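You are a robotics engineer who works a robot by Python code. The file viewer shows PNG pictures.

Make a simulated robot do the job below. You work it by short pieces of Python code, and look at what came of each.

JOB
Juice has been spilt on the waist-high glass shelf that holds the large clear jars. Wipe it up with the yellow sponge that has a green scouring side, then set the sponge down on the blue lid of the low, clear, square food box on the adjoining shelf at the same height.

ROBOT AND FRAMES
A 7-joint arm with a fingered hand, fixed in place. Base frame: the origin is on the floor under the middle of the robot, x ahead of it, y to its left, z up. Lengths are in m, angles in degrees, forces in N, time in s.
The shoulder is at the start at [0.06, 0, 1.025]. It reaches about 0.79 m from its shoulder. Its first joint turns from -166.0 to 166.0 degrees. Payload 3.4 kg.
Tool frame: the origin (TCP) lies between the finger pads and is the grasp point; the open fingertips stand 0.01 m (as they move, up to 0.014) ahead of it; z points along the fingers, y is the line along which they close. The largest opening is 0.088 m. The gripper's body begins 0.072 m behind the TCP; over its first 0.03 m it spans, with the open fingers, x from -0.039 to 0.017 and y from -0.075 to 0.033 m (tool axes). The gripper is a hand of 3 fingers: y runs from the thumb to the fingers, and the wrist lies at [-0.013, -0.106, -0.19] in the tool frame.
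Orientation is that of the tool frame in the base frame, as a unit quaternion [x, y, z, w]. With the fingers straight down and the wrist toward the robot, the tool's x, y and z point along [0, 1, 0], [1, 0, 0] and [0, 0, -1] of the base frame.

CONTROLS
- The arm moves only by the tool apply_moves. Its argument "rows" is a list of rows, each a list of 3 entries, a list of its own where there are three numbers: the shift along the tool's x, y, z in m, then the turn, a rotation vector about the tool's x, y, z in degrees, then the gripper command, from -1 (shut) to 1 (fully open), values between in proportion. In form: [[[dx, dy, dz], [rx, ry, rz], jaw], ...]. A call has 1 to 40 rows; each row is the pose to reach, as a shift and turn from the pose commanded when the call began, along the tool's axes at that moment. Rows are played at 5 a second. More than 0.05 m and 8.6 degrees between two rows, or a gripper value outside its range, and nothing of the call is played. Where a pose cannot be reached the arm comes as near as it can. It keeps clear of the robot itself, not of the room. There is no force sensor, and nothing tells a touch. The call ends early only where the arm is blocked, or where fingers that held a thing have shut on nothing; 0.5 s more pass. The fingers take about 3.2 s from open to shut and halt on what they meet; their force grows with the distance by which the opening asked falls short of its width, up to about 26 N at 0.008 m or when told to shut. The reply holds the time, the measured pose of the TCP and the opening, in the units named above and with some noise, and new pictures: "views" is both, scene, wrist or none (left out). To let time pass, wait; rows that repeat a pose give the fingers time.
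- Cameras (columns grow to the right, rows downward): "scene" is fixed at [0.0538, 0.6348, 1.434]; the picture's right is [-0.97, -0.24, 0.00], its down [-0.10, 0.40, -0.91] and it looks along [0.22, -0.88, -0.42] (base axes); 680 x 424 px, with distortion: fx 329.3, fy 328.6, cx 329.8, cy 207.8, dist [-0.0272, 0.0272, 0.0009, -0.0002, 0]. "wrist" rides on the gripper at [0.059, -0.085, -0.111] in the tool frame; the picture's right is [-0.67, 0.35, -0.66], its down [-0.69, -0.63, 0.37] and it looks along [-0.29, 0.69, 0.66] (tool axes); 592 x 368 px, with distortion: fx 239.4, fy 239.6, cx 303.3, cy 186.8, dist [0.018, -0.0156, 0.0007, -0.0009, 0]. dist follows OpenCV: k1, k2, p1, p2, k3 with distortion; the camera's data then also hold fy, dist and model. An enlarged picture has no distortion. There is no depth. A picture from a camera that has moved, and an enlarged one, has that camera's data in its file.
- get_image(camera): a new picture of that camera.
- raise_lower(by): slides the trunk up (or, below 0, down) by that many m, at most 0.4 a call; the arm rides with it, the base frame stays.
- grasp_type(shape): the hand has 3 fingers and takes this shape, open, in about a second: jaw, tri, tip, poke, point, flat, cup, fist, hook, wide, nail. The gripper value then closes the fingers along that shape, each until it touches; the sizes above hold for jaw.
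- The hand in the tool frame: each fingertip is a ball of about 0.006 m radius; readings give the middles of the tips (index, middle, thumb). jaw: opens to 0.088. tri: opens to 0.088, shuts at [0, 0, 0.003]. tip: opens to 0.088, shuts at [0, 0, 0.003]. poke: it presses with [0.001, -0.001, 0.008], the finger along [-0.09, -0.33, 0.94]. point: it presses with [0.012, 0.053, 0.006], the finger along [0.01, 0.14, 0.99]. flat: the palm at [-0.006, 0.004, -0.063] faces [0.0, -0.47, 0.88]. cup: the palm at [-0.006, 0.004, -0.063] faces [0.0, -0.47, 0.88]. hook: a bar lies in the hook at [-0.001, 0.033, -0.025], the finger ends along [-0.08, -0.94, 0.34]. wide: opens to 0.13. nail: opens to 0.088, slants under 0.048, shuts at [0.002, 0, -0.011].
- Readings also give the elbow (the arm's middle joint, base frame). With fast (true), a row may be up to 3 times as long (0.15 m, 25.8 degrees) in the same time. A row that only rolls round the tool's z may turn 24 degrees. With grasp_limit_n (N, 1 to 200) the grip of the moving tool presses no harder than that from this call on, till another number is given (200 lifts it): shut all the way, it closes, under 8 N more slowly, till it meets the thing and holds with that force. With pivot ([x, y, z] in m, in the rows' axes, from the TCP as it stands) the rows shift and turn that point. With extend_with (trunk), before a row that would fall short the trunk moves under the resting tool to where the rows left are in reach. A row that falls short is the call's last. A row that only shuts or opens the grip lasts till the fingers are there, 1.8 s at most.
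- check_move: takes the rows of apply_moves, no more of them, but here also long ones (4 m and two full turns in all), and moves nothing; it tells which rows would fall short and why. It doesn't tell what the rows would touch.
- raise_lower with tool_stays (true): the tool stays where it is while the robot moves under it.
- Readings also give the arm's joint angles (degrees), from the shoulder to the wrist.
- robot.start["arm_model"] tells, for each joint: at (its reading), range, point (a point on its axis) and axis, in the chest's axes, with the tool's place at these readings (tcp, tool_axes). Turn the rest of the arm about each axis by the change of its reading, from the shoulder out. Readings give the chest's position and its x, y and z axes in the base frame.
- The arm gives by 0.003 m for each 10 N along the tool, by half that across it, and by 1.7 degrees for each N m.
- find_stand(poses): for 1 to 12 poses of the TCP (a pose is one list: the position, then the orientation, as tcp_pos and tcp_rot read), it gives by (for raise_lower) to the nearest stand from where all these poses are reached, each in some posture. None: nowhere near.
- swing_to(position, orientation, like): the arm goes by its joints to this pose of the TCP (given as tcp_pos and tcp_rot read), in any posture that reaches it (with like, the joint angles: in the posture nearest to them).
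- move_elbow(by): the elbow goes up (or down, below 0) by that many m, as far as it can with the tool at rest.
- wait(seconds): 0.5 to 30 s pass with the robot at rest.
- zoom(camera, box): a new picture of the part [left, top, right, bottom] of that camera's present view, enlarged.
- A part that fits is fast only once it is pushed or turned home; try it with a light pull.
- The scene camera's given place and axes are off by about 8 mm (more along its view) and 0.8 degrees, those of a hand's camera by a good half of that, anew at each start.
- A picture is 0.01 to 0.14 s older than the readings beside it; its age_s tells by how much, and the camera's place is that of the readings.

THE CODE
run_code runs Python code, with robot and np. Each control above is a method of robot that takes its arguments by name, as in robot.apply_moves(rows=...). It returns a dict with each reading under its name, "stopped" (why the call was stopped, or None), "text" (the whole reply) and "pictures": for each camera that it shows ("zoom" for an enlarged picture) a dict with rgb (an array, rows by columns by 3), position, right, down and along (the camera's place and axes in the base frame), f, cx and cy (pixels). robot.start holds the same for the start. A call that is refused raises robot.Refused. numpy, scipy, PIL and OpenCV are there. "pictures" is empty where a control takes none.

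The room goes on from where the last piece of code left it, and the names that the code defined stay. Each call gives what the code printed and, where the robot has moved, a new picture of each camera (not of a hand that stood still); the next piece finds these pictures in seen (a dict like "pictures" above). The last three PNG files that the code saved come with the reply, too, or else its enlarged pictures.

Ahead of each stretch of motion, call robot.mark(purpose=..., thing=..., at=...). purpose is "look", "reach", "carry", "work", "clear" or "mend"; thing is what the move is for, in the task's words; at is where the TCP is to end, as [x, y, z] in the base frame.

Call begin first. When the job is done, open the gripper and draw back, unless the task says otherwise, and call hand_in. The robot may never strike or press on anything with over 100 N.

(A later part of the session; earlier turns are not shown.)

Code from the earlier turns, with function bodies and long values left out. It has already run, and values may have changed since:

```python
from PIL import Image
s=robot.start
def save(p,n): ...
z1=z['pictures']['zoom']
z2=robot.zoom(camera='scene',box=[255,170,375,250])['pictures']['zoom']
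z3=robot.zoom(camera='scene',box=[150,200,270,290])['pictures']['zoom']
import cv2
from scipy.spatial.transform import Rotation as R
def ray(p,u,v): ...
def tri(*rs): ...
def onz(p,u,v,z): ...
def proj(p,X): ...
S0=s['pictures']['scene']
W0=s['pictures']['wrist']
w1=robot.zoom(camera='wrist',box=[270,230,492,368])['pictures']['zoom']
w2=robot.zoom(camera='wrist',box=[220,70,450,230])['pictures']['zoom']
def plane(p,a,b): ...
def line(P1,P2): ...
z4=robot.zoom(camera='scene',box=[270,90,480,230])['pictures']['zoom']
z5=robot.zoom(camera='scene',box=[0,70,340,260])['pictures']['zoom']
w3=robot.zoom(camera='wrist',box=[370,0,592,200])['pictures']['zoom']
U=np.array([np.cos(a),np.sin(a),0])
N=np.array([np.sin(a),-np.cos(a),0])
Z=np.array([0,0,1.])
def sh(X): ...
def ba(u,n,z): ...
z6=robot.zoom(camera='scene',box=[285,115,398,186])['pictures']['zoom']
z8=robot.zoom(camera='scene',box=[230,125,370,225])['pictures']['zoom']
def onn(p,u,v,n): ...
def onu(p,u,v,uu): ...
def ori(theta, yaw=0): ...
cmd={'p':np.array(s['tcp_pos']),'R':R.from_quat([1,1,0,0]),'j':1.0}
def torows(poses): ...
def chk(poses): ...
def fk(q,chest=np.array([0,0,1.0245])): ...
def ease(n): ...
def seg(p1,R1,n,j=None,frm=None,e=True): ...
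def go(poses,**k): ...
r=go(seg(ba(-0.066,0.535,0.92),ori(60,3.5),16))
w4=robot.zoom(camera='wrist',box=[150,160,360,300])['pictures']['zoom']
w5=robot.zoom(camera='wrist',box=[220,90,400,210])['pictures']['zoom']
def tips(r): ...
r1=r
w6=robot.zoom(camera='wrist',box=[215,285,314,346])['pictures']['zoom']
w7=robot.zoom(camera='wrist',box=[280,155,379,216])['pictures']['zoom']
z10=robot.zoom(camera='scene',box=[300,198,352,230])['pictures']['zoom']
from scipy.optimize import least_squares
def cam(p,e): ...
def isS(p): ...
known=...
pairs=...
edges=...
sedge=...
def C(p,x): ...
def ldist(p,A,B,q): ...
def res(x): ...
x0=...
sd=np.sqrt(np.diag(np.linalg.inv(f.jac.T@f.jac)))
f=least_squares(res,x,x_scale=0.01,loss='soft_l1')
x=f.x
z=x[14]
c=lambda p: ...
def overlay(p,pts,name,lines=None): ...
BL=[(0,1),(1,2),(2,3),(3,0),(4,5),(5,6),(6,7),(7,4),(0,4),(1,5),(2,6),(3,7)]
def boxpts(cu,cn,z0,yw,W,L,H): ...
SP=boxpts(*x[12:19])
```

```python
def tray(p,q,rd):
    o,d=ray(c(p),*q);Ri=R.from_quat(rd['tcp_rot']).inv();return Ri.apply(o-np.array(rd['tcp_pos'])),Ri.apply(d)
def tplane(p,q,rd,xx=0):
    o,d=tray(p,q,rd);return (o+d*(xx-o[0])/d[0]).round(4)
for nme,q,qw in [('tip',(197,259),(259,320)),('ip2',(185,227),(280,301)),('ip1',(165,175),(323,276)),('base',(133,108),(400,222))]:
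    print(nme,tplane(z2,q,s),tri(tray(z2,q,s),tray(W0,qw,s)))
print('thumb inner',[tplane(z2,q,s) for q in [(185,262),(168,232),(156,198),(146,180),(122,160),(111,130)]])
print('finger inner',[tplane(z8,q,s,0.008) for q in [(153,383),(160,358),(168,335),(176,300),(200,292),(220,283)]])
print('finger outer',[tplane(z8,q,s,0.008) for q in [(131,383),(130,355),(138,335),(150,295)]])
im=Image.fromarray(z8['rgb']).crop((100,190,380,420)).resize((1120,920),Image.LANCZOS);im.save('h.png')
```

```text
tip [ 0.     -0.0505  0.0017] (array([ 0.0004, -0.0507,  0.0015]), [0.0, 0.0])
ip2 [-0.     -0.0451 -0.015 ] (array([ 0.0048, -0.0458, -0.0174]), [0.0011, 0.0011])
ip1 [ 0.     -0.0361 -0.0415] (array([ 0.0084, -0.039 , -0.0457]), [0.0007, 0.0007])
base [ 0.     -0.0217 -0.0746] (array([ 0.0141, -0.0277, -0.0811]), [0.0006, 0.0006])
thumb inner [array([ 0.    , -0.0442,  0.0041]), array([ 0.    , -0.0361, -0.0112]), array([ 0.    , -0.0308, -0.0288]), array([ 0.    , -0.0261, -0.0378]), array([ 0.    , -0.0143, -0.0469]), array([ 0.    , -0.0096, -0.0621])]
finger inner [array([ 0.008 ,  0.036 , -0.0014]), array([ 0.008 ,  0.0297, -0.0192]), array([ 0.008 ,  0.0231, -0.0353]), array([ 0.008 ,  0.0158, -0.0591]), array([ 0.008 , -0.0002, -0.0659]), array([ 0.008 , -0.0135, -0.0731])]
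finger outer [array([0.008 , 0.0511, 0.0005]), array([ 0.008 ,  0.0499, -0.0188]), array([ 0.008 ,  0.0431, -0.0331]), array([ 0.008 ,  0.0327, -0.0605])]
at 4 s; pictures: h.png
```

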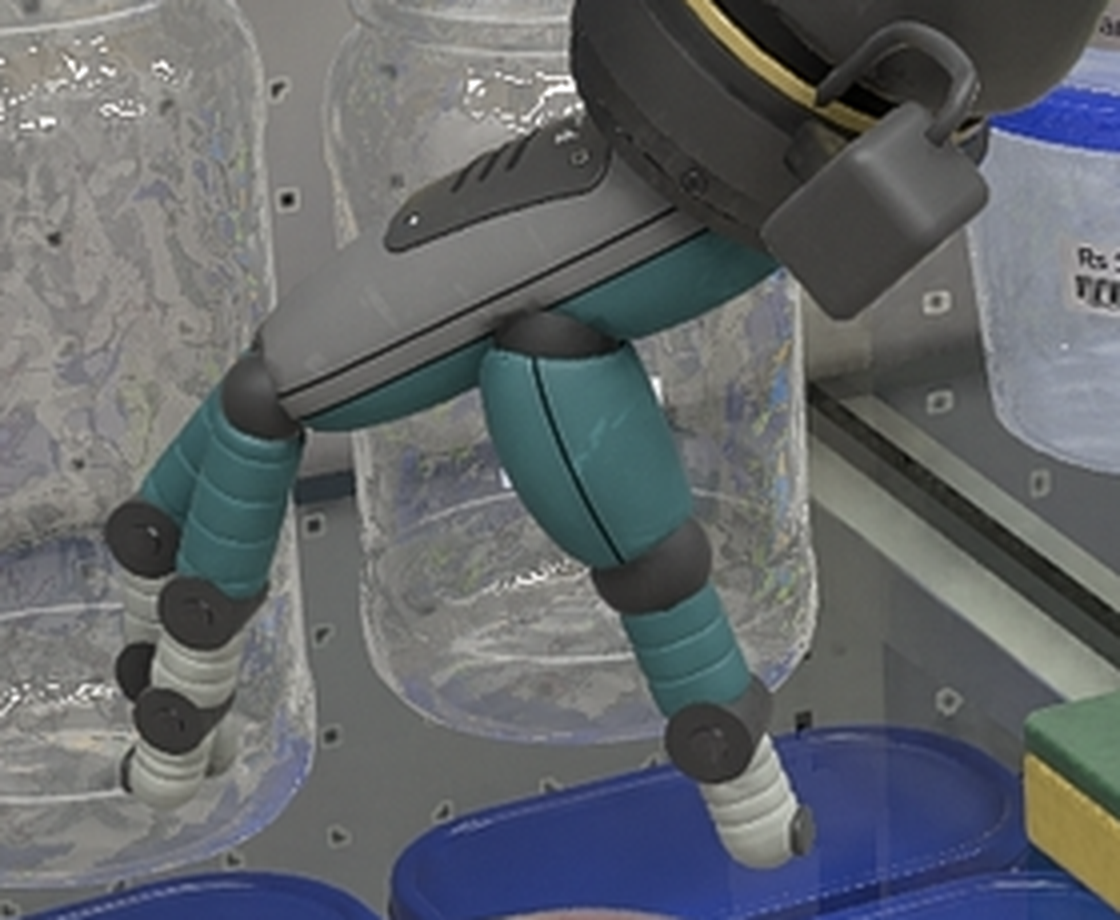

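```python
from scipy.interpolate import PchipInterpolator
def path(wps,n,e=True):
    # wps: (u,n,z,theta,yaw,jaw), first is the present one
    A=np.array(wps,float);d=np.linalg.norm(np.diff(A[:,:3],axis=0),axis=1)+0.002*np.linalg.norm(np.diff(A[:,3:5],axis=0),axis=1)
    t=np.r_[0,np.cumsum(d)];t/=t[-1];F=PchipInterpolator(t,A)
    ts=ease(n) if e else np.arange(1,n+1)/n
    return [(ba(*v[:3]),ori(v[3],v[4]),float(np.clip(v[5],-1,1))) for v in F(ts)]
G=(-0.0392,0.583,0.8845,60,2.5,1)
P=path([(-0.066,0.535,0.92,60,3.5,1),(-0.046,0.537,0.911,60,3,1),(-0.0408,0.553,0.898,60,2.5,1),G],8)
chk(P+[(ba(0.04,0.6,0.89),ori(60,1),1),(ba(0.18,0.6,0.884),ori(60,1),1),(ba(0.0,0.58,0.95),ori(60,-10),1),(ba(-0.175,0.685,0.945),ori(60,-25),1)])
robot.mark(purpose='reach',thing='yellow sponge with green scouring side',at=ba(*G[:3]).tolist())
r=go(P);r2=r
w8=robot.zoom(camera='wrist',box=[130,130,480,368])['pictures']['zoom']; overlay(w8,SP+tips(r),'w8.png',BL)
z11=robot.zoom(camera='scene',box=[295,196,365,240])['pictures']['zoom']; overlay(z11,tips(r),'z11.png')
```

```text
every row is in reach
fingertips at the last pose, as now bent (base frame): [[0.392, -0.602, 0.939], [0.396, -0.609, 0.951], [0.299, -0.635, 0.944]]
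stopped None t 6.1 tcp [-0.0389  0.5849  0.8826] cmd [-0.0392  0.583   0.8845] roterr [-0.29 -0.05  0.11] w 0.0877 q [-58.5, -73.3, -109.8, 95.0, 4.3, 27.6, -160.3] elbow [-0.1915  0.1355  1.0875] chest [-0.0012, -0.0014, 1.0248]
at 6 s; pictures: scene, wrist, w8.png, z11.png
```

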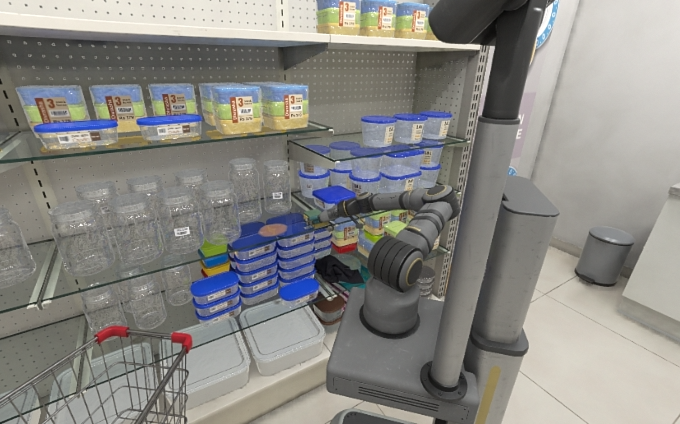

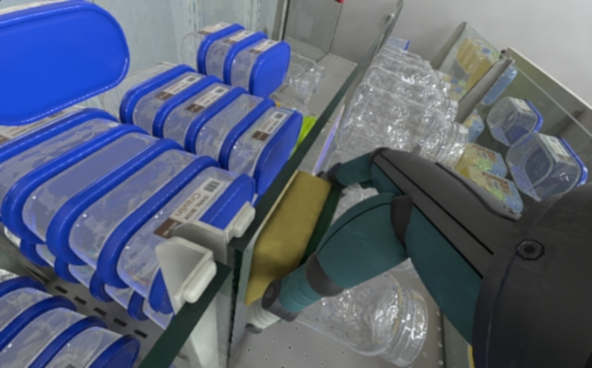

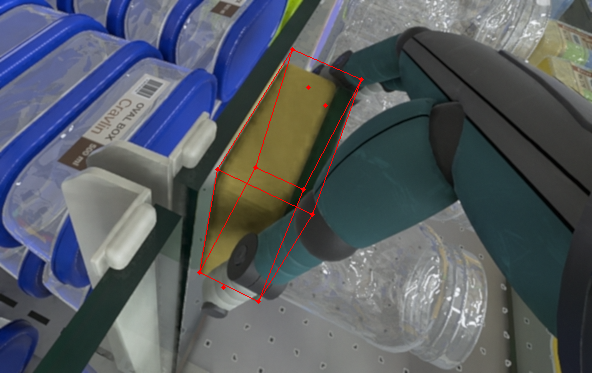

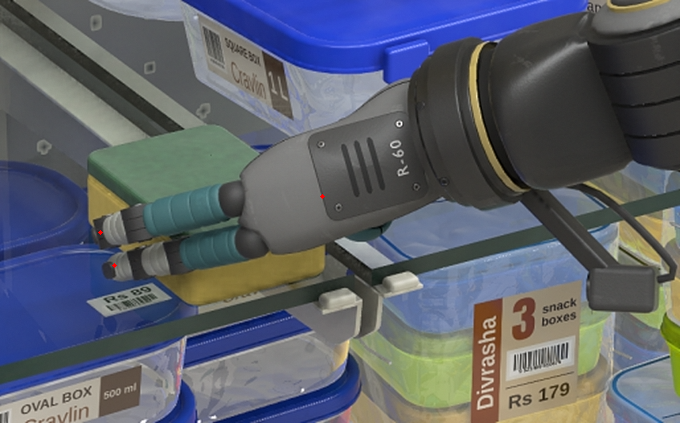

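```python
r=go([(cmd['p'],cmd['R'],-1.0)],grasp_limit_n=18);r3=r
print(r['fingertips'])
w9=robot.zoom(camera='wrist',box=[130,130,480,368])['pictures']['zoom']; overlay(w9,SP+tips(r),'w9.png',BL)
z12=robot.zoom(camera='scene',box=[295,196,365,240])['pictures']['zoom']; overlay(z12,SP+tips(r),'z12.png')
z13=robot.zoom(camera='scene',box=[235,203,315,253])['pictures']['zoom']; save(z13,'z13.png')
```

```text
stopped None t 10.8 tcp [-0.0391  0.5847  0.8836] cmd [-0.0392  0.583   0.8845] roterr [-0.12 -0.12  0.19] w 0.0148 q [-58.5, -73.3, -109.8, 95.1, 4.3, 27.4, -160.3] elbow [-0.1919  0.1357  1.0907] chest [-0.0013, -0.0013, 1.0248]
[[0.0037, 0.0026, 0.0034], [-0.011, 0.004, 0.0028], [-0.0003, -0.0273, 0.0017]]
at 11 s; pictures: scene, wrist, w9.png, z12.png, z13.png
```

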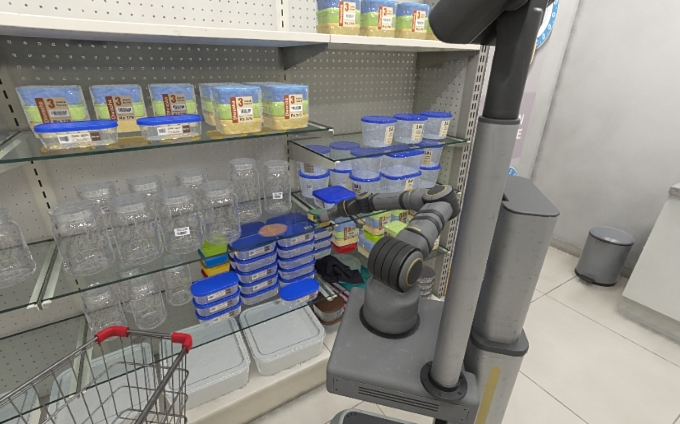

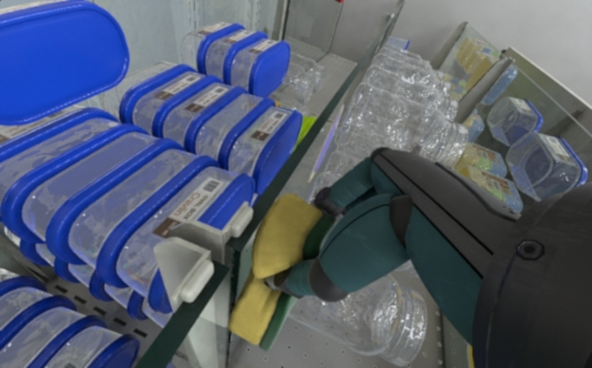

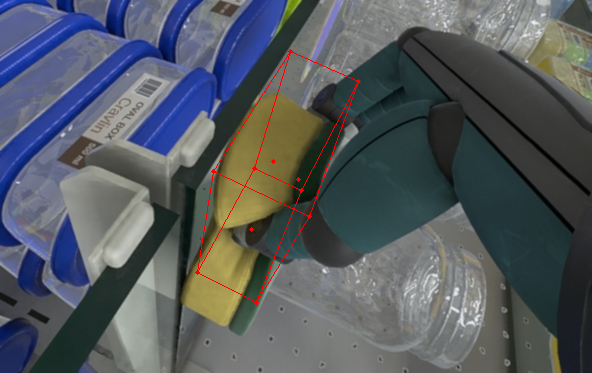

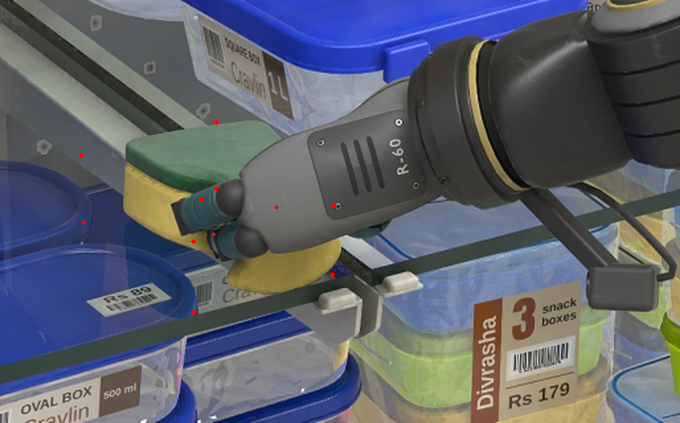

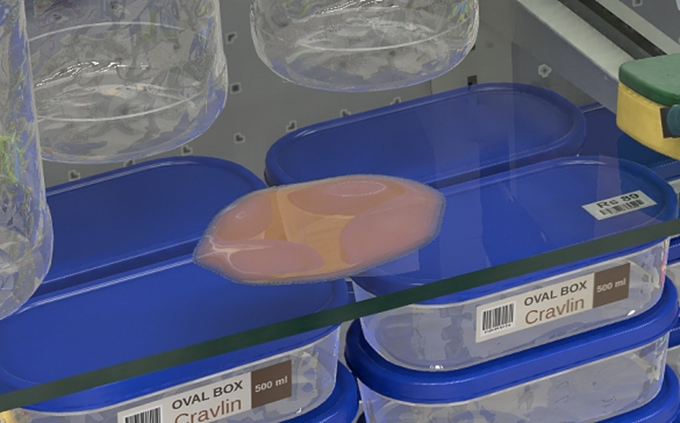

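```python
J=2*0.042/0.088-1
robot.mark(purpose='mend',thing='yellow sponge with green scouring side (ease the grip)',at=cmd['p'].tolist())
r=go([(cmd['p'],cmd['R'],J)]);r4=r
print(r['fingertips'])
w10=robot.zoom(camera='wrist',box=[130,130,480,368])['pictures']['zoom']; overlay(w10,SP+tips(r),'w10.png')
z14=robot.zoom(camera='scene',box=[295,196,365,240])['pictures']['zoom']; overlay(z14,SP+tips(r),'z14.png')
```

```text
stopped None t 12.7 tcp [-0.0392  0.5848  0.8833] cmd [-0.0392  0.583   0.8845] roterr [-0.21 -0.08  0.24] w 0.0387 q [-58.5, -73.3, -109.8, 95.0, 4.3, 27.5, -160.3] elbow [-0.1941  0.1381  1.089 ] chest [-0.0012, -0.0014, 1.0248]
[[0.0032, 0.0251, 0.0023], [-0.0087, 0.0286, 0.002], [0.0013, -0.0174, 0.0014]]
at 13 s; pictures: scene, wrist, w10.png, z14.png
```

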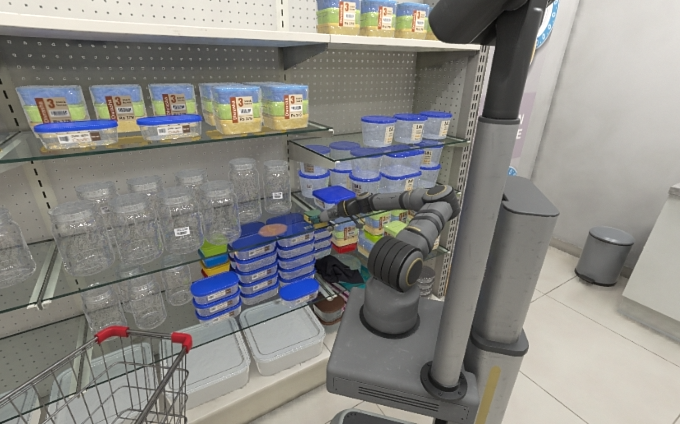

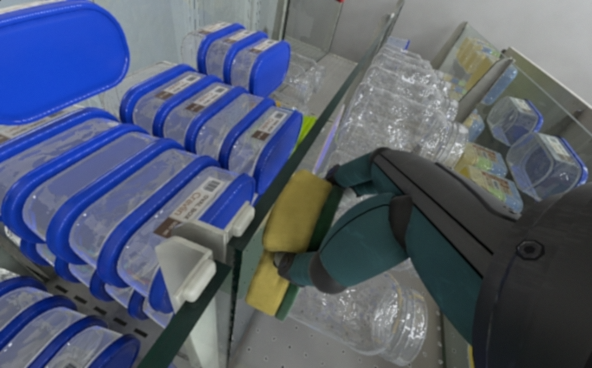

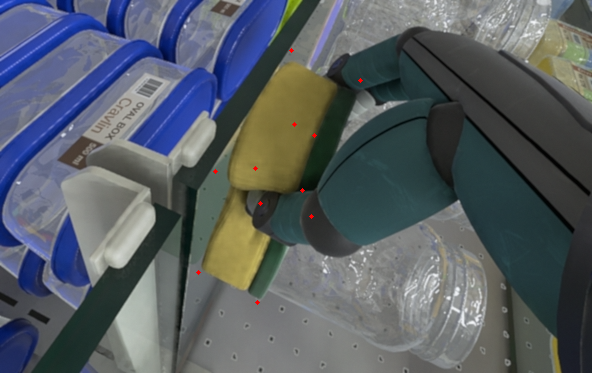

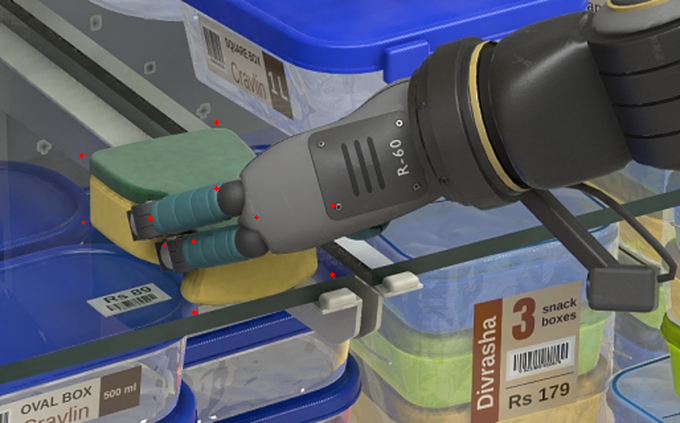

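```python
ZW=0.882
A0=(0.036,0.602,ZW,60,1,J)
robot.mark(purpose='carry',thing='yellow sponge to the spilt juice',at=ba(*A0[:3]).tolist())
r=go(path([G[:5]+(J,),(-0.03,0.585,0.897,60,2.5,J),(0.0,0.593,0.901,60,2,J),(0.027,0.6,0.895,60,1,J),A0],9));r5=r
print(r['fingertips'])
w11=robot.zoom(camera='wrist',box=[130,110,480,348])['pictures']['zoom']; save(w11,'w11.png')
z15=robot.zoom(camera='scene',box=[245,195,335,251])['pictures']['zoom']; save(z15,'z15.png')
```

```text
stopped None t 15.3 tcp [0.0363 0.6038 0.8825] cmd [0.036 0.602 0.882] roterr [-0.32 -0.14  0.11] w 0.0424 q [-67.0, -72.7, -109.5, 99.1, 4.0, 14.5, -155.5] elbow [-0.1757  0.1702  1.0909] chest [-0.0012, -0.0013, 1.0248]
[[0.0052, 0.0267, 0.0039], [-0.0086, 0.028, 0.0046], [-0.0002, -0.0282, 0.003]]
at 15 s; pictures: scene, wrist, w11.png, z15.png
```

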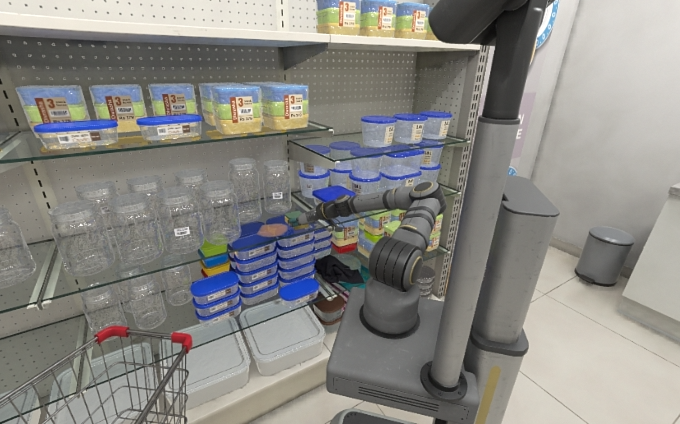

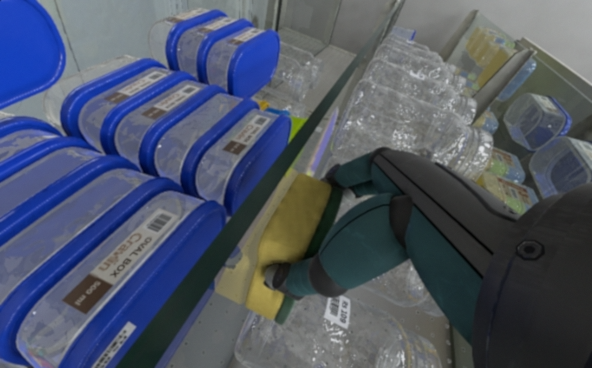

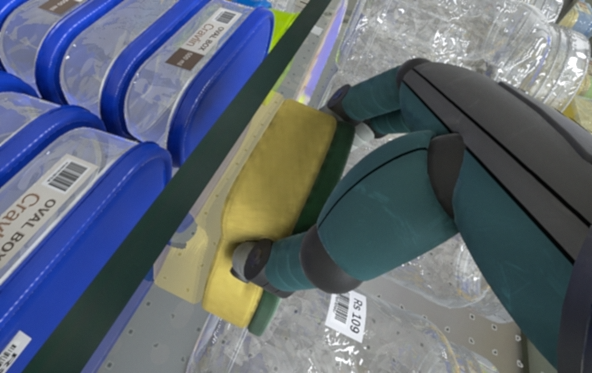

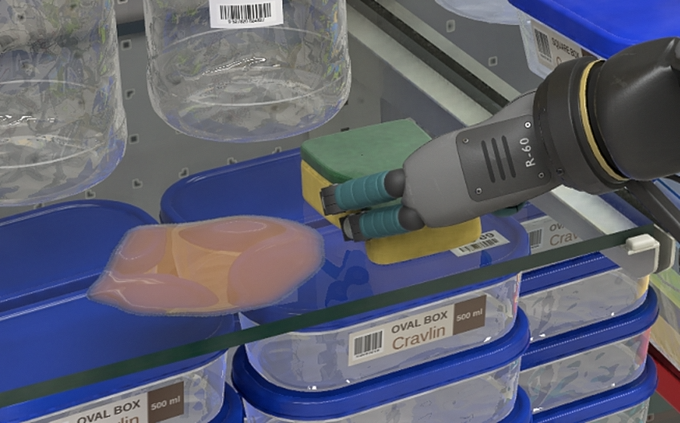

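```python
w12=robot.zoom(camera='wrist',box=[190,220,350,330])['pictures']['zoom']
T=tips(r);M=[t*np.array([1,1,-1])+np.array([0,0,2*0.867]) for t in T]
overlay(w12,[T[2],M[2]],'w12.png')
w13=robot.zoom(camera='wrist',box=[240,140,380,240])['pictures']['zoom'];overlay(w13,[T[0],M[0]],'w13.png')
z16=robot.zoom(camera='scene',box=[275,203,325,235])['pictures']['zoom']; overlay(z16,[T[0],M[0]],'z16.png')
print([sh(t) for t in T])
print('sponge',[sh(onz(c(z15),*q,0.867)) for q in [(302,198),(373,264),(480,238)]])
print('spill',[sh(onz(c(z15),*q,0.867)) for q in [(86,296),(128,228),(240,215),(324,245),(290,295),(160,317)]])
```

```text
[array([0.0631, 0.6041, 0.8762]), array([0.0645, 0.6115, 0.8878]), array([0.0082, 0.6071, 0.8811])]
sponge [array([0.0655, 0.6592, 0.867 ]), array([0.0629, 0.5746, 0.867 ]), array([0.0045, 0.5745, 0.867 ])]
spill [array([0.1967, 0.6105, 0.867 ]), array([0.1556, 0.6695, 0.867 ]), array([0.1008, 0.6562, 0.867 ]), array([0.0761, 0.6049, 0.867 ]), array([0.1108, 0.5646, 0.867 ]), array([0.1726, 0.5738, 0.867 ])]
at 15 s; pictures: w12.png, w13.png, z16.png
```

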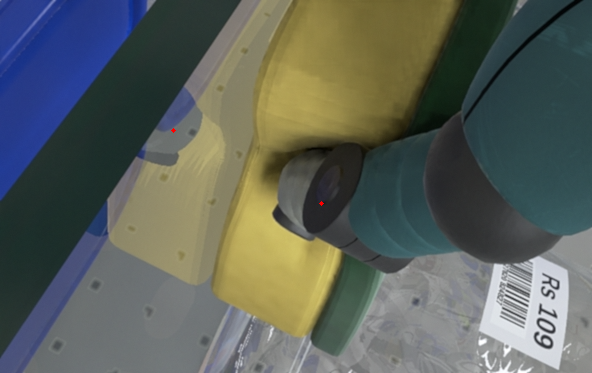

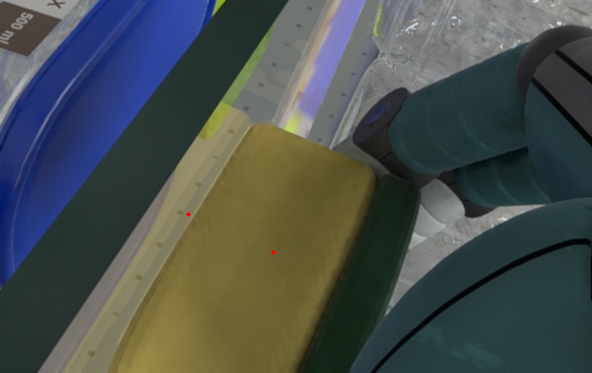

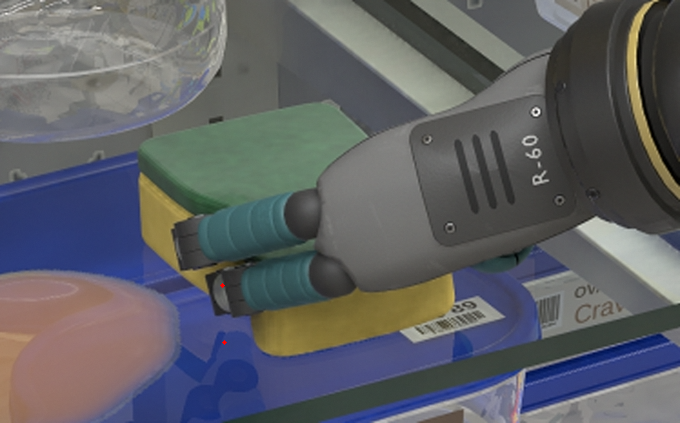

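```python
ZW=0.8808
A1=(0.178,0.598,ZW,60,1,J)
robot.mark(purpose='work',thing='spilt juice on the glass shelf',at=ba(*A1[:3]).tolist())
r=go(path([A0,(0.06,0.595,ZW,60,1,J),(0.11,0.593,ZW,60,1,J),A1],22));r6=r
print(r['fingertips'])
w11=robot.zoom(camera='wrist',box=[130,110,480,348])['pictures']['zoom']; save(w11,'w11.png')
z17=robot.zoom(camera='scene',box=[225,198,315,254])['pictures']['zoom']; save(z17,'z17.png')
```

```text
stopped None t 19.9 tcp [0.1778 0.5993 0.8804] cmd [0.178  0.598  0.8808] roterr [-0.27 -0.12  0.2 ] w 0.0424 q [-84.4, -69.2, -111.0, 104.6, 6.1, -5.4, -147.9] elbow [-0.1234  0.2278  1.1054] chest [-0.001, -0.0012, 1.0248]
[[0.0052, 0.0267, 0.0039], [-0.0086, 0.028, 0.0046], [-0.0009, -0.0274, 0.0029]]
at 20 s; pictures: scene, wrist, w11.png, z17.png
```

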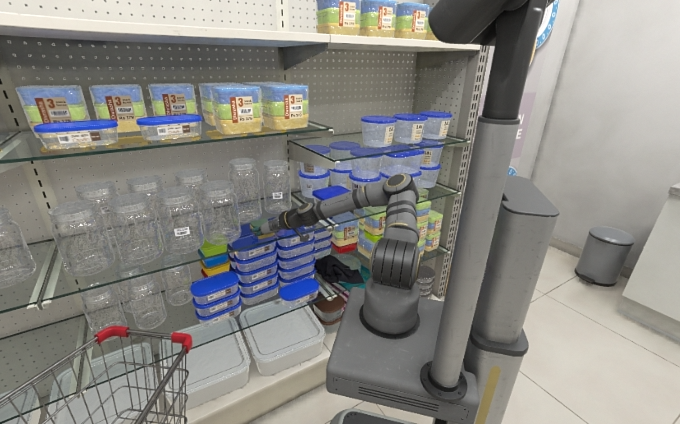

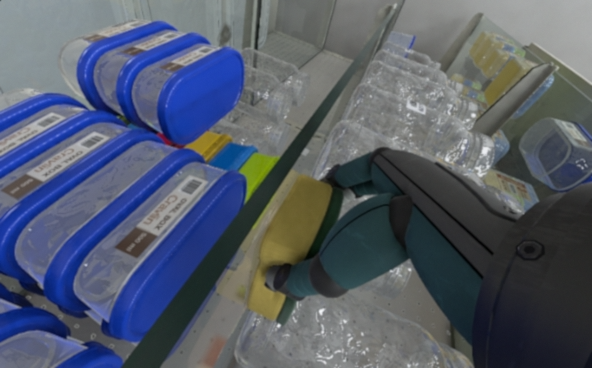

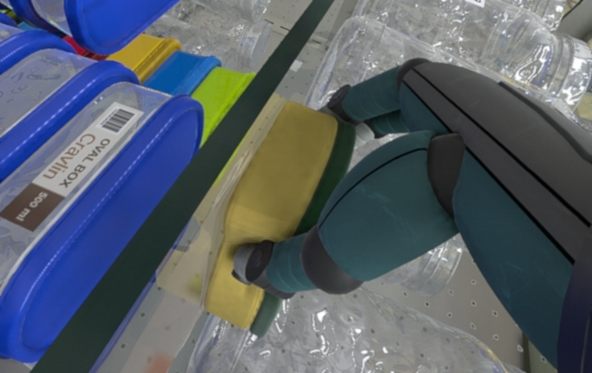

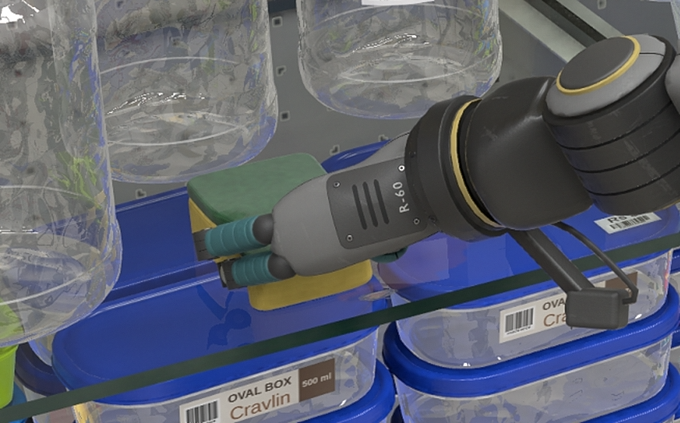

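```python
w14=robot.zoom(camera='wrist',box=[130,260,300,368])['pictures']['zoom']; save(w14,'w14.png')
z18=robot.zoom(camera='scene',box=[243,213,299,248])['pictures']['zoom']; save(z18,'z18.png')
W=seen['wrist'];print([sh(onz(c(W),*q,0.867)) for q in [(213,350),(220,340),(205,365)]],sh(W['position']))
```

```text
[array([0.106, 0.603, 0.867]), array([0.1113, 0.608 , 0.867 ]), array([0.1002, 0.6039, 0.867 ])] [0.0899 0.4755 0.8847]
at 20 s; pictures: w14.png, z18.png
```

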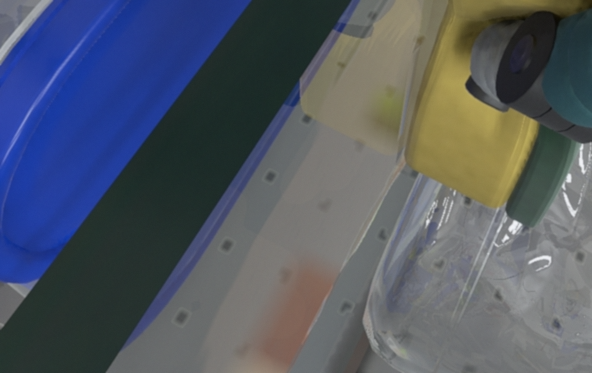

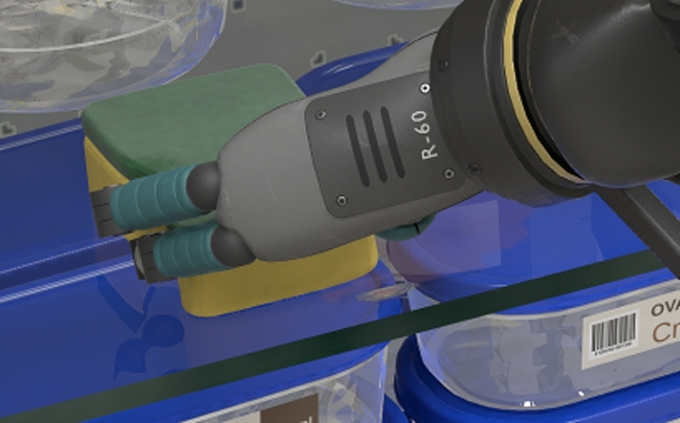

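```python
A2=(0.045,0.607,ZW,60,1,J)
robot.mark(purpose='work',thing='spilt juice on the glass shelf',at=ba(*A2[:3]).tolist())
r=go(path([A1,(0.183,0.608,ZW,60,1,J),(0.17,0.618,ZW,60,1,J),(0.11,0.616,ZW,60,1,J),A2],24));r7=r
print(r['fingertips'])
w11=robot.zoom(camera='wrist',box=[220,80,400,200])['pictures']['zoom']; save(w11,'w11.png')
z19=robot.zoom(camera='scene',box=[235,203,315,253])['pictures']['zoom']; save(z19,'z19.png')
```

```text
stopped None t 25.0 tcp [0.0466 0.6078 0.8807] cmd [0.045  0.607  0.8808] roterr [-0.23 -0.02  0.18] w 0.0411 q [-68.3, -74.0, -108.9, 98.5, -0.9, 13.4, -151.1] elbow [-0.1726  0.1777  1.0873] chest [-0.0011, -0.0012, 1.0248]
[[0.0039, 0.0279, 0.0039], [-0.009, 0.0292, 0.0041], [-0.0008, -0.0268, 0.0026]]
at 25 s; pictures: scene, wrist, w11.png, z19.png
```

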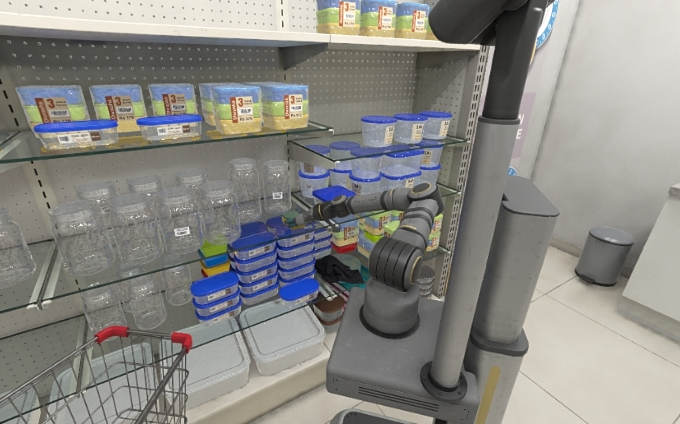

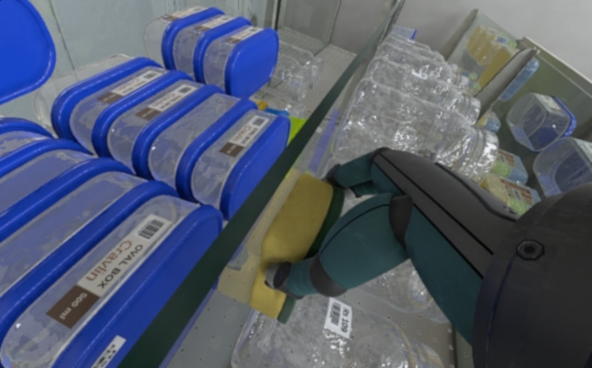

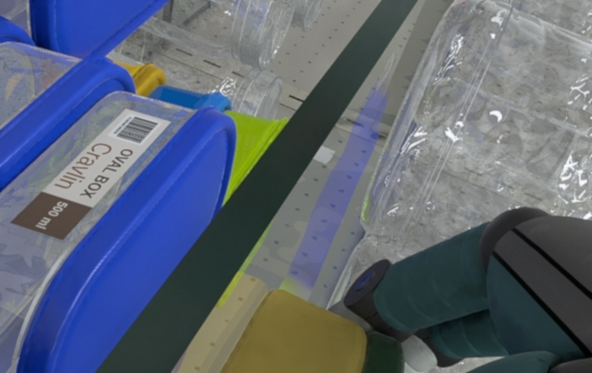

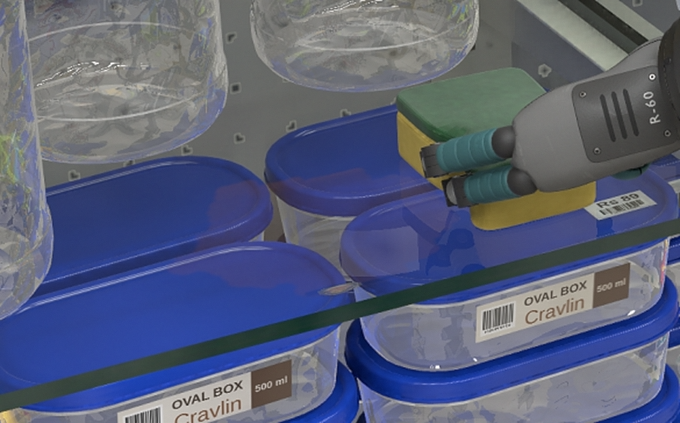

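```python
def avg(box,n=6,camera='scene'):
    ps=[robot.zoom(camera=camera,box=box)['pictures']['zoom'] for _ in range(n)]
    p=dict(ps[0]);p['f32']=np.mean([q['rgb'].astype(float) for q in ps],0);p['rgb']=p['f32'].round().astype(np.uint8);return p
def enh(p,name,lo=20,hi=80):
    a_=p.get('f32',p['rgb'].astype(float));g=cv2.GaussianBlur(a_[...,0]-a_[...,1],(0,0),1)
    Image.fromarray(np.clip((g+22)*8,0,255).astype(np.uint8)).save(name)
B1=[235,203,315,253]
a1=avg(B1);enh(a1,'e1.png')
z20=avg([252,216,296,244],4);save(z20,'z20.png')
print([sh(onz(c(z19),*q,0.867)) for q in [(320,293),(358,285),(195,262),(225,205),(290,178),(420,255),(260,285)]])
print('sponge',[sh(onz(c(z19),*q,0.867)) for q in [(399,155),(478,229),(596,203)]])
```

```text
[array([0.154 , 0.5582, 0.867 ]), array([0.1376, 0.5571, 0.867 ]), array([0.1913, 0.6095, 0.867 ]), array([0.1628, 0.6542, 0.867 ]), array([0.1282, 0.6657, 0.867 ]), array([0.1045, 0.5692, 0.867 ]), array([0.1738, 0.5768, 0.867 ])]
sponge [array([0.076 , 0.6639, 0.867 ]), array([0.0732, 0.5792, 0.867 ]), array([0.017 , 0.5768, 0.867 ])]
at 25 s; pictures: e1.png, z20.png
```

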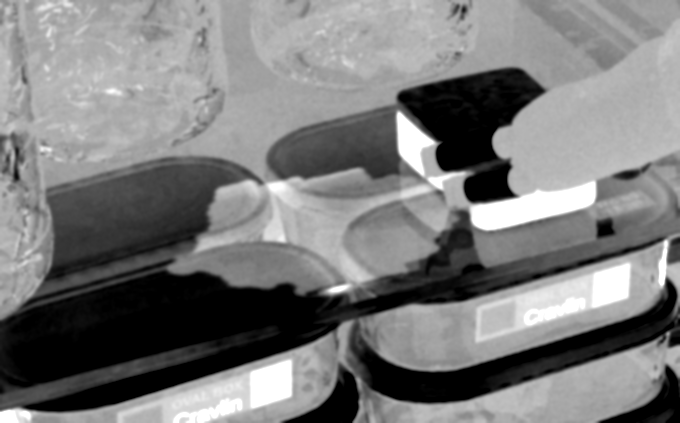

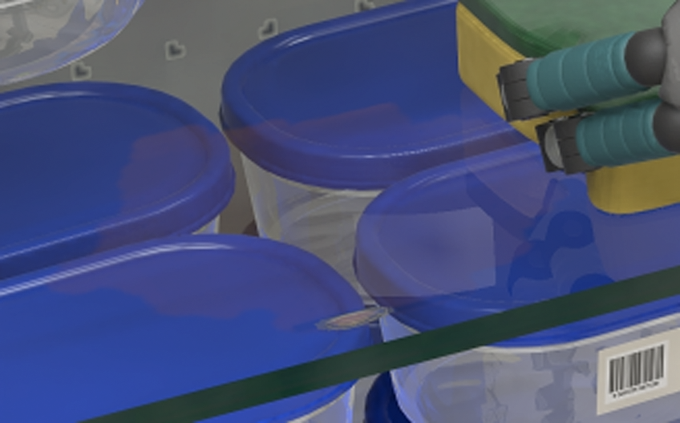

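```python
A3=(0.04,0.61,ZW,60,1,J)
robot.mark(purpose='work',thing='spilt juice on the glass shelf',at=ba(*A3[:3]).tolist())
w=lambda u,n,z=None:(u,n,ZW if z is None else z,60,1,J)
r=go(path([A2,w(0.055,0.59),w(0.085,0.578),w(0.16,0.578),w(0.183,0.587),w(0.188,0.604),w(0.172,0.62),w(0.1,0.621),A3],38));r8=r
print(r['fingertips'])
a2=avg(B1);enh(a2,'e2.png')
z21=avg([252,216,296,244],4);save(z21,'z21.png')
def tint(a_):
    g=a_['f32'];return [g[v-3:v+4,u-3:u+4].mean((0,1)).round(1) for u,v in [(250,262),(240,300),(230,200),(170,205),(330,185),(330,150)]]
print(tint(a1));print(tint(a2))
```

```text
stopped None t 33.1 tcp [0.0412 0.6105 0.8805] cmd [0.04   0.61   0.8808] roterr [-0.23 -0.02  0.18] w 0.0415 q [-68.6, -74.2, -109.2, 97.2, -0.3, 14.5, -151.8] elbow [-0.1733  0.1764  1.0873] chest [-0.0011, -0.0012, 1.0251]
[[0.0053, 0.0279, 0.0035], [-0.009, 0.0292, 0.0041], [-0.0013, -0.0261, 0.0033]]
[array([ 61.8,  68.1, 137.5]), array([ 45.5,  68.3, 153.1]), array([ 62.5,  64.6, 117.7]), array([ 43.4,  58.2, 116.7]), array([ 57.4,  61.8, 120.3]), array([ 43.8,  56.8, 111.4])]
[array([ 51.6,  66.1, 140.9]), array([ 45.5,  68.9, 154.5]), array([ 51.9,  61.8, 121.5]), array([ 43.3,  58.1, 116.8]), array([ 47.7,  60.3, 124.6]), array([ 43.6,  56.6, 111.3])]
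at 33 s; pictures: scene, wrist, e2.png, z21.png
```

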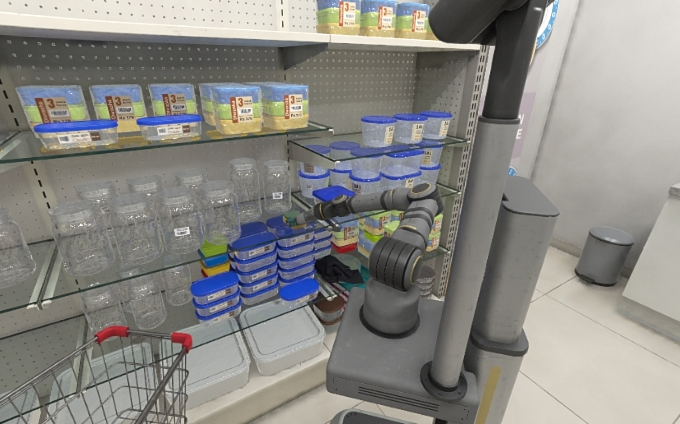

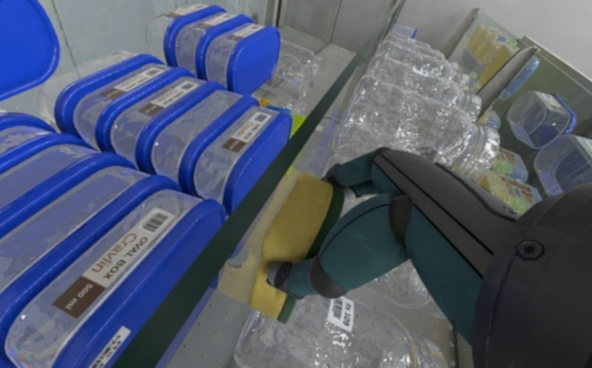

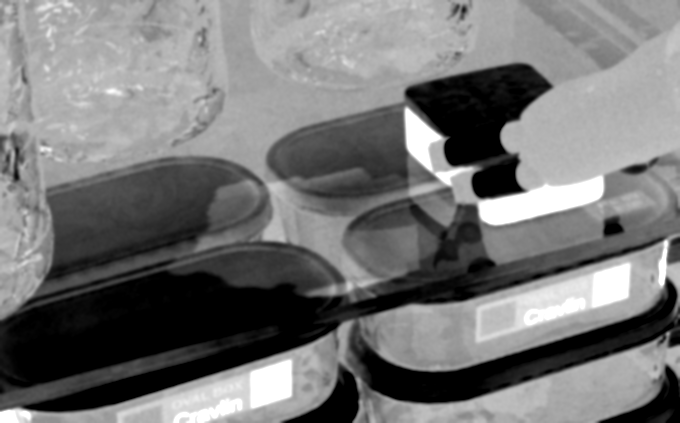

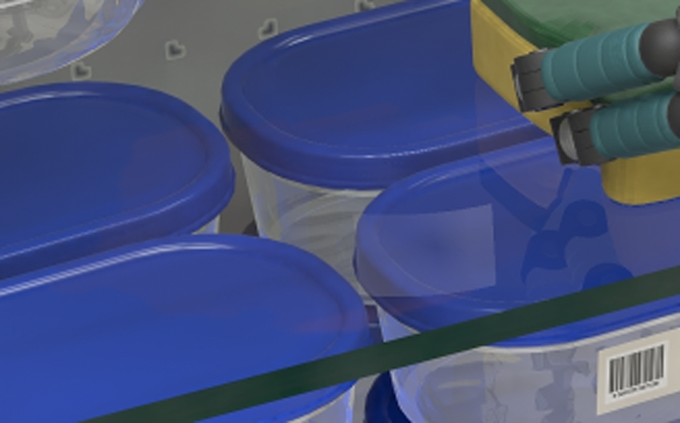

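```python
d=cv2.GaussianBlur((a1['f32']-a2['f32'])[...,0],(0,0),1.5)
Image.fromarray(np.clip(d*14+50,0,255).astype(np.uint8)).save('d.png')
for n_ in np.arange(0.56,0.68,0.01):
    row=[]
    for u_ in (0.11,0.13,0.15,0.16,0.17,0.18,0.19,0.21):
        q=proj(c(a2),ba(u_,n_,0.867)).round().astype(int);row.append('%5.1f/%3.0f'%(d[q[1],q[0]],a2['f32'][q[1],q[0],0]))
    print(round(n_,3),*row)
```

```text
0.56   0.1/ 76   0.2/ 48  38.7/ 63  -3.1/ 55  -0.0/ 46   0.2/ 45  -0.1/ 46   0.0/ 46
0.57   5.2/ 76   4.2/ 73   8.8/ 53   8.1/ 50   0.6/ 46  -0.7/ 46  -0.1/ 46  -0.2/ 47
0.58   5.5/ 72   4.2/ 74   8.7/ 52   9.5/ 51   9.4/ 52   8.5/ 51  -0.1/ 44  -0.2/ 47
0.59   5.6/ 71   3.7/ 74  10.1/ 48   9.3/ 50   9.5/ 52  10.5/ 52  -0.2/ 44  -0.1/ 46
0.6   8.6/ 48   1.3/104   9.0/ 50  10.2/ 51   9.9/ 52  10.6/ 51   6.8/ 49  -0.0/ 45
0.61  10.9/ 46   0.6/102   2.3/117   7.2/ 52   6.1/ 68   8.3/ 50   9.4/ 50   0.0/103
0.62   9.9/ 46   0.8/108   3.9/ 80   5.4/ 78  10.3/ 44  10.4/ 45   2.3/ 38   0.0/ 37
0.63   9.3/ 49   8.1/ 46   5.7/ 80  10.5/ 49   8.7/ 48   8.4/ 76  -0.2/ 58  -0.1/ 46
0.64   9.1/ 48   9.2/ 46   9.5/ 48   9.2/ 59  10.2/ 50   0.1/ 43  -0.0/ 43  -0.0/ 44
0.65   9.5/ 49   9.2/ 44   9.4/ 53   9.9/ 52  10.1/ 52  -0.2/ 44  -0.1/ 44   0.1/ 45
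0.66   8.5/ 51  12.2/ 50  11.5/ 52  11.2/ 52   0.0/ 44   0.0/ 43   0.1/ 43   0.1/ 43
0.67  -0.2/ 43  -0.0/ 44  11.1/ 55  11.0/ 53  -0.0/ 45   0.2/ 44   0.1/ 43   0.1/ 45
at 33 s; pictures: d.png
```

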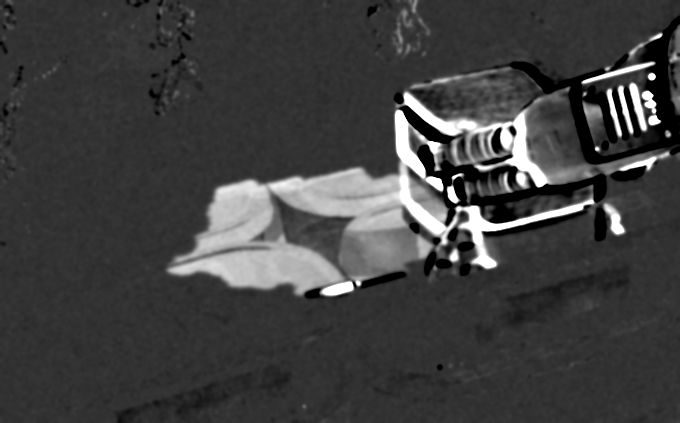

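```python
C1=(-0.125,0.605,0.966,60,-18,J)
P=path([A3,(0.034,0.607,0.905,60,0,J),(0.0,0.6,0.945,60,-4,J),(-0.06,0.597,0.965,60,-11,J),C1],14)
chk(P+[(ba(-0.1745,0.688,0.955),ori(60,-20),J),(ba(-0.1745,0.688,0.943),ori(60,-20),J)])
robot.mark(purpose='carry',thing='yellow sponge to the blue lid of the square food box',at=ba(-0.1745,0.688,0.944).tolist())
r=go(P);r9=r
print(r['fingertips'])
a3=avg(B1);enh(a3,'e3.png');print(tint(a3))
w15=robot.zoom(camera='wrist',box=[100,200,370,368])['pictures']['zoom']; save(w15,'w15.png')
z22=robot.zoom(camera='scene',box=[295,168,385,224])['pictures']['zoom']; save(z22,'z22.png')
```

```text
every row is in reach
fingertips at the last pose, as now bent (base frame): [[0.374, -0.609, 0.937], [0.379, -0.616, 0.948], [0.326, -0.633, 0.942]]
stopped None t 36.8 tcp [-0.1247  0.6062  0.9638] cmd [-0.125  0.605  0.966] roterr [ 0.01  0.22 -0.06] w 0.0421 q [-55.4, -59.8, -108.0, 93.2, 5.9, 17.7, -142.3] elbow [-0.1766  0.1204  1.1452] chest [-0.0012, -0.0014, 1.0246]
[[0.0053, 0.0279, 0.0035], [-0.0091, 0.0287, 0.004], [-0.0007, -0.0267, 0.0032]]
[array([ 49.6,  69. , 153.2]), array([ 45.4,  71. , 162.4]), array([ 49.7,  61.6, 122.9]), array([ 43.4,  57.9, 116.3]), array([ 45.4,  59.6, 124. ]), array([ 43.2,  56.1, 109. ])]
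at 37 s; pictures: scene, wrist, e3.png, w15.png, z22.png
```

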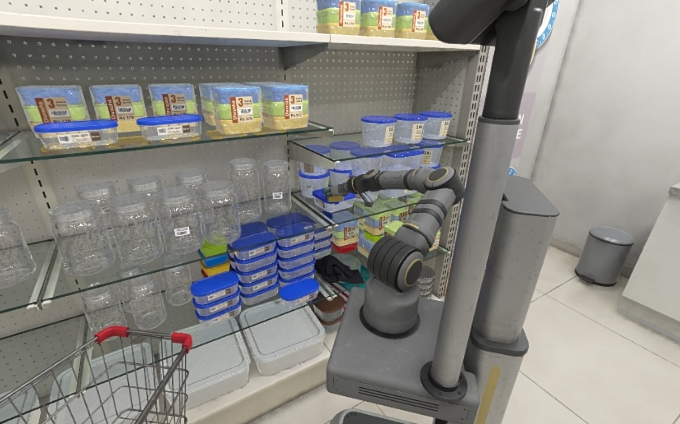

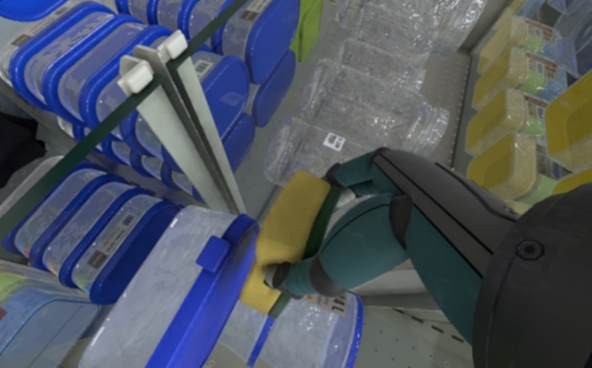

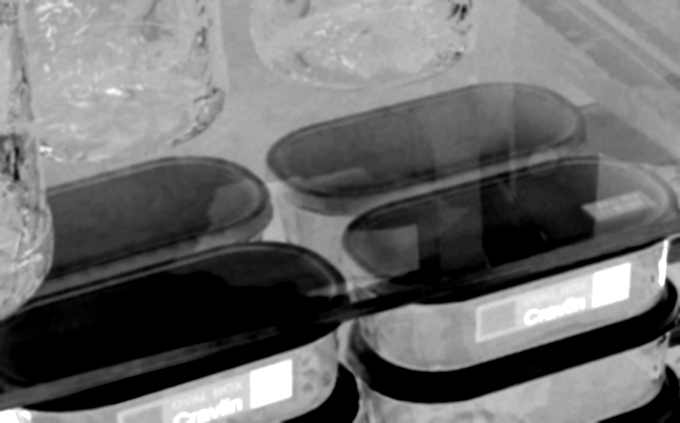

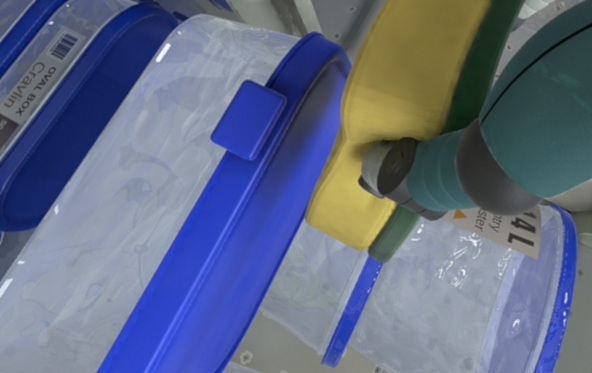

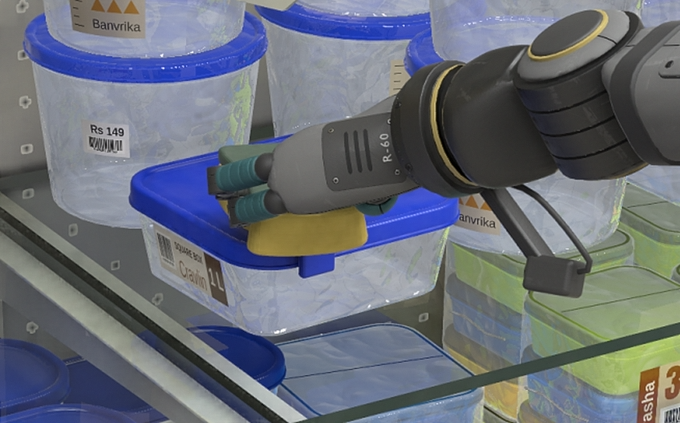

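```python
for a_,b_ in [((302,257),(287,98)),((334,253),(251,160)),((303,277),(246,80)),((334,270),(211,139))]:
    X,e=tri(ray(c(z22),*a_),ray(c(w15),*b_));print(sh(X),e)
for nm,sa,wa in [('front',((440,163),(550,134)),((325,66),(152,368))),('back',((340,106),(445,83)),((300,224),(232,355)))]:
    X,d=line(plane(c(z2),*sa),plane(c(w15),*wa));X=X+d*(-0.18-X@U)/(d@U);print(nm,sh(X),sh(d))
m=(z2['rgb'][...,2].astype(int)-z2['rgb'][...,0]>70).astype(np.uint8)
for zl in (0.927,0.93,0.933):
    print(zl,[sh(onz(c(z2),*q,zl))[:2] for q in [(440,163),(540,137),(345,105),(440,83),(330,122),(395,160),(485,86),(545,117)]])
z23=avg([225,200,335,262],3);save(z23,'z23.png')
```

```text
[-0.1417  0.6271  0.9209] [0.0019, 0.0019]
[-0.1622  0.6272  0.9201] [0.003, 0.003]
[-0.1427  0.6278  0.9072] [0.0005, 0.0005]
[-0.1626  0.6286  0.9073] [0.0009, 0.0009]
front [-0.18    0.6223  0.9296] [-0.9865  0.1596 -0.0358]
back [-0.18    0.7728  0.9261] [-0.9962  0.0859 -0.0111]
0.927 [array([-0.1341,  0.6231]), array([-0.2303,  0.6313]), array([-0.1272,  0.7673]), array([-0.2229,  0.7756]), array([-0.099,  0.739]), array([-0.1068,  0.6446]), array([-0.2529,  0.751 ]), array([-0.2579,  0.6659])]
0.93 [array([-0.1305,  0.617 ]), array([-0.2263,  0.6251]), array([-0.1236,  0.7603]), array([-0.2187,  0.7686]), array([-0.0956,  0.7322]), array([-0.1033,  0.6384]), array([-0.2486,  0.7441]), array([-0.2535,  0.6595])]
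0.933 [array([-0.1268,  0.6109]), array([-0.222 ,  0.6189]), array([-0.12  ,  0.7534]), array([-0.2145,  0.7616]), array([-0.0921,  0.7254]), array([-0.0998,  0.6321]), array([-0.2443,  0.7373]), array([-0.2492,  0.6531])]
at 37 s; pictures: z23.png
```

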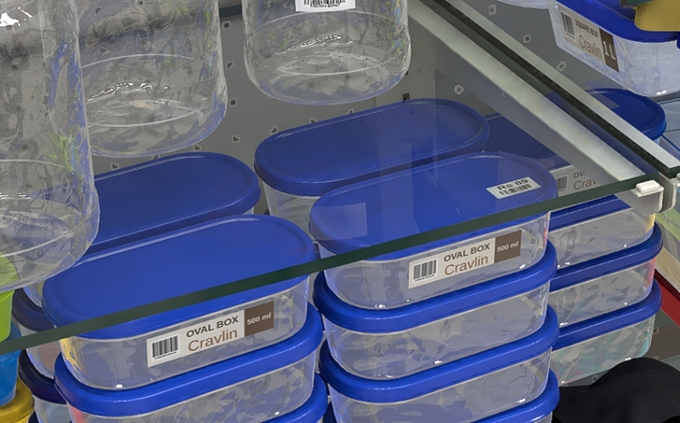

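```python
D=(-0.1745,0.686,0.943,60,-20,J)
robot.mark(purpose='carry',thing='yellow sponge to the blue lid of the square food box',at=ba(*D[:3]).tolist())
r=go(path([C1,(-0.152,0.648,0.961,60,-19.5,J),(-0.171,0.68,0.955,60,-20,J),D],10));r10=r
print(r['fingertips'])
w16=robot.zoom(camera='wrist',box=[130,130,480,368])['pictures']['zoom']; save(w16,'w16.png')
z24=robot.zoom(camera='scene',box=[295,160,395,222])['pictures']['zoom']; save(z24,'z24.png')
```

```text
stopped None t 39.2 tcp [-0.1736  0.6868  0.9431] cmd [-0.1745  0.686   0.943 ] roterr [-0.29  0.06  0.02] w 0.0423 q [-75.4, -71.6, -116.1, 58.8, 1.2, 29.2, -140.7] elbow [-0.1545  0.1989  1.0909] chest [-0.0011, -0.0014, 1.0247]
[[0.0053, 0.0279, 0.0035], [-0.0091, 0.0287, 0.004], [-0.0007, -0.0267, 0.0032]]
at 39 s; pictures: scene, wrist, w16.png, z24.png
```

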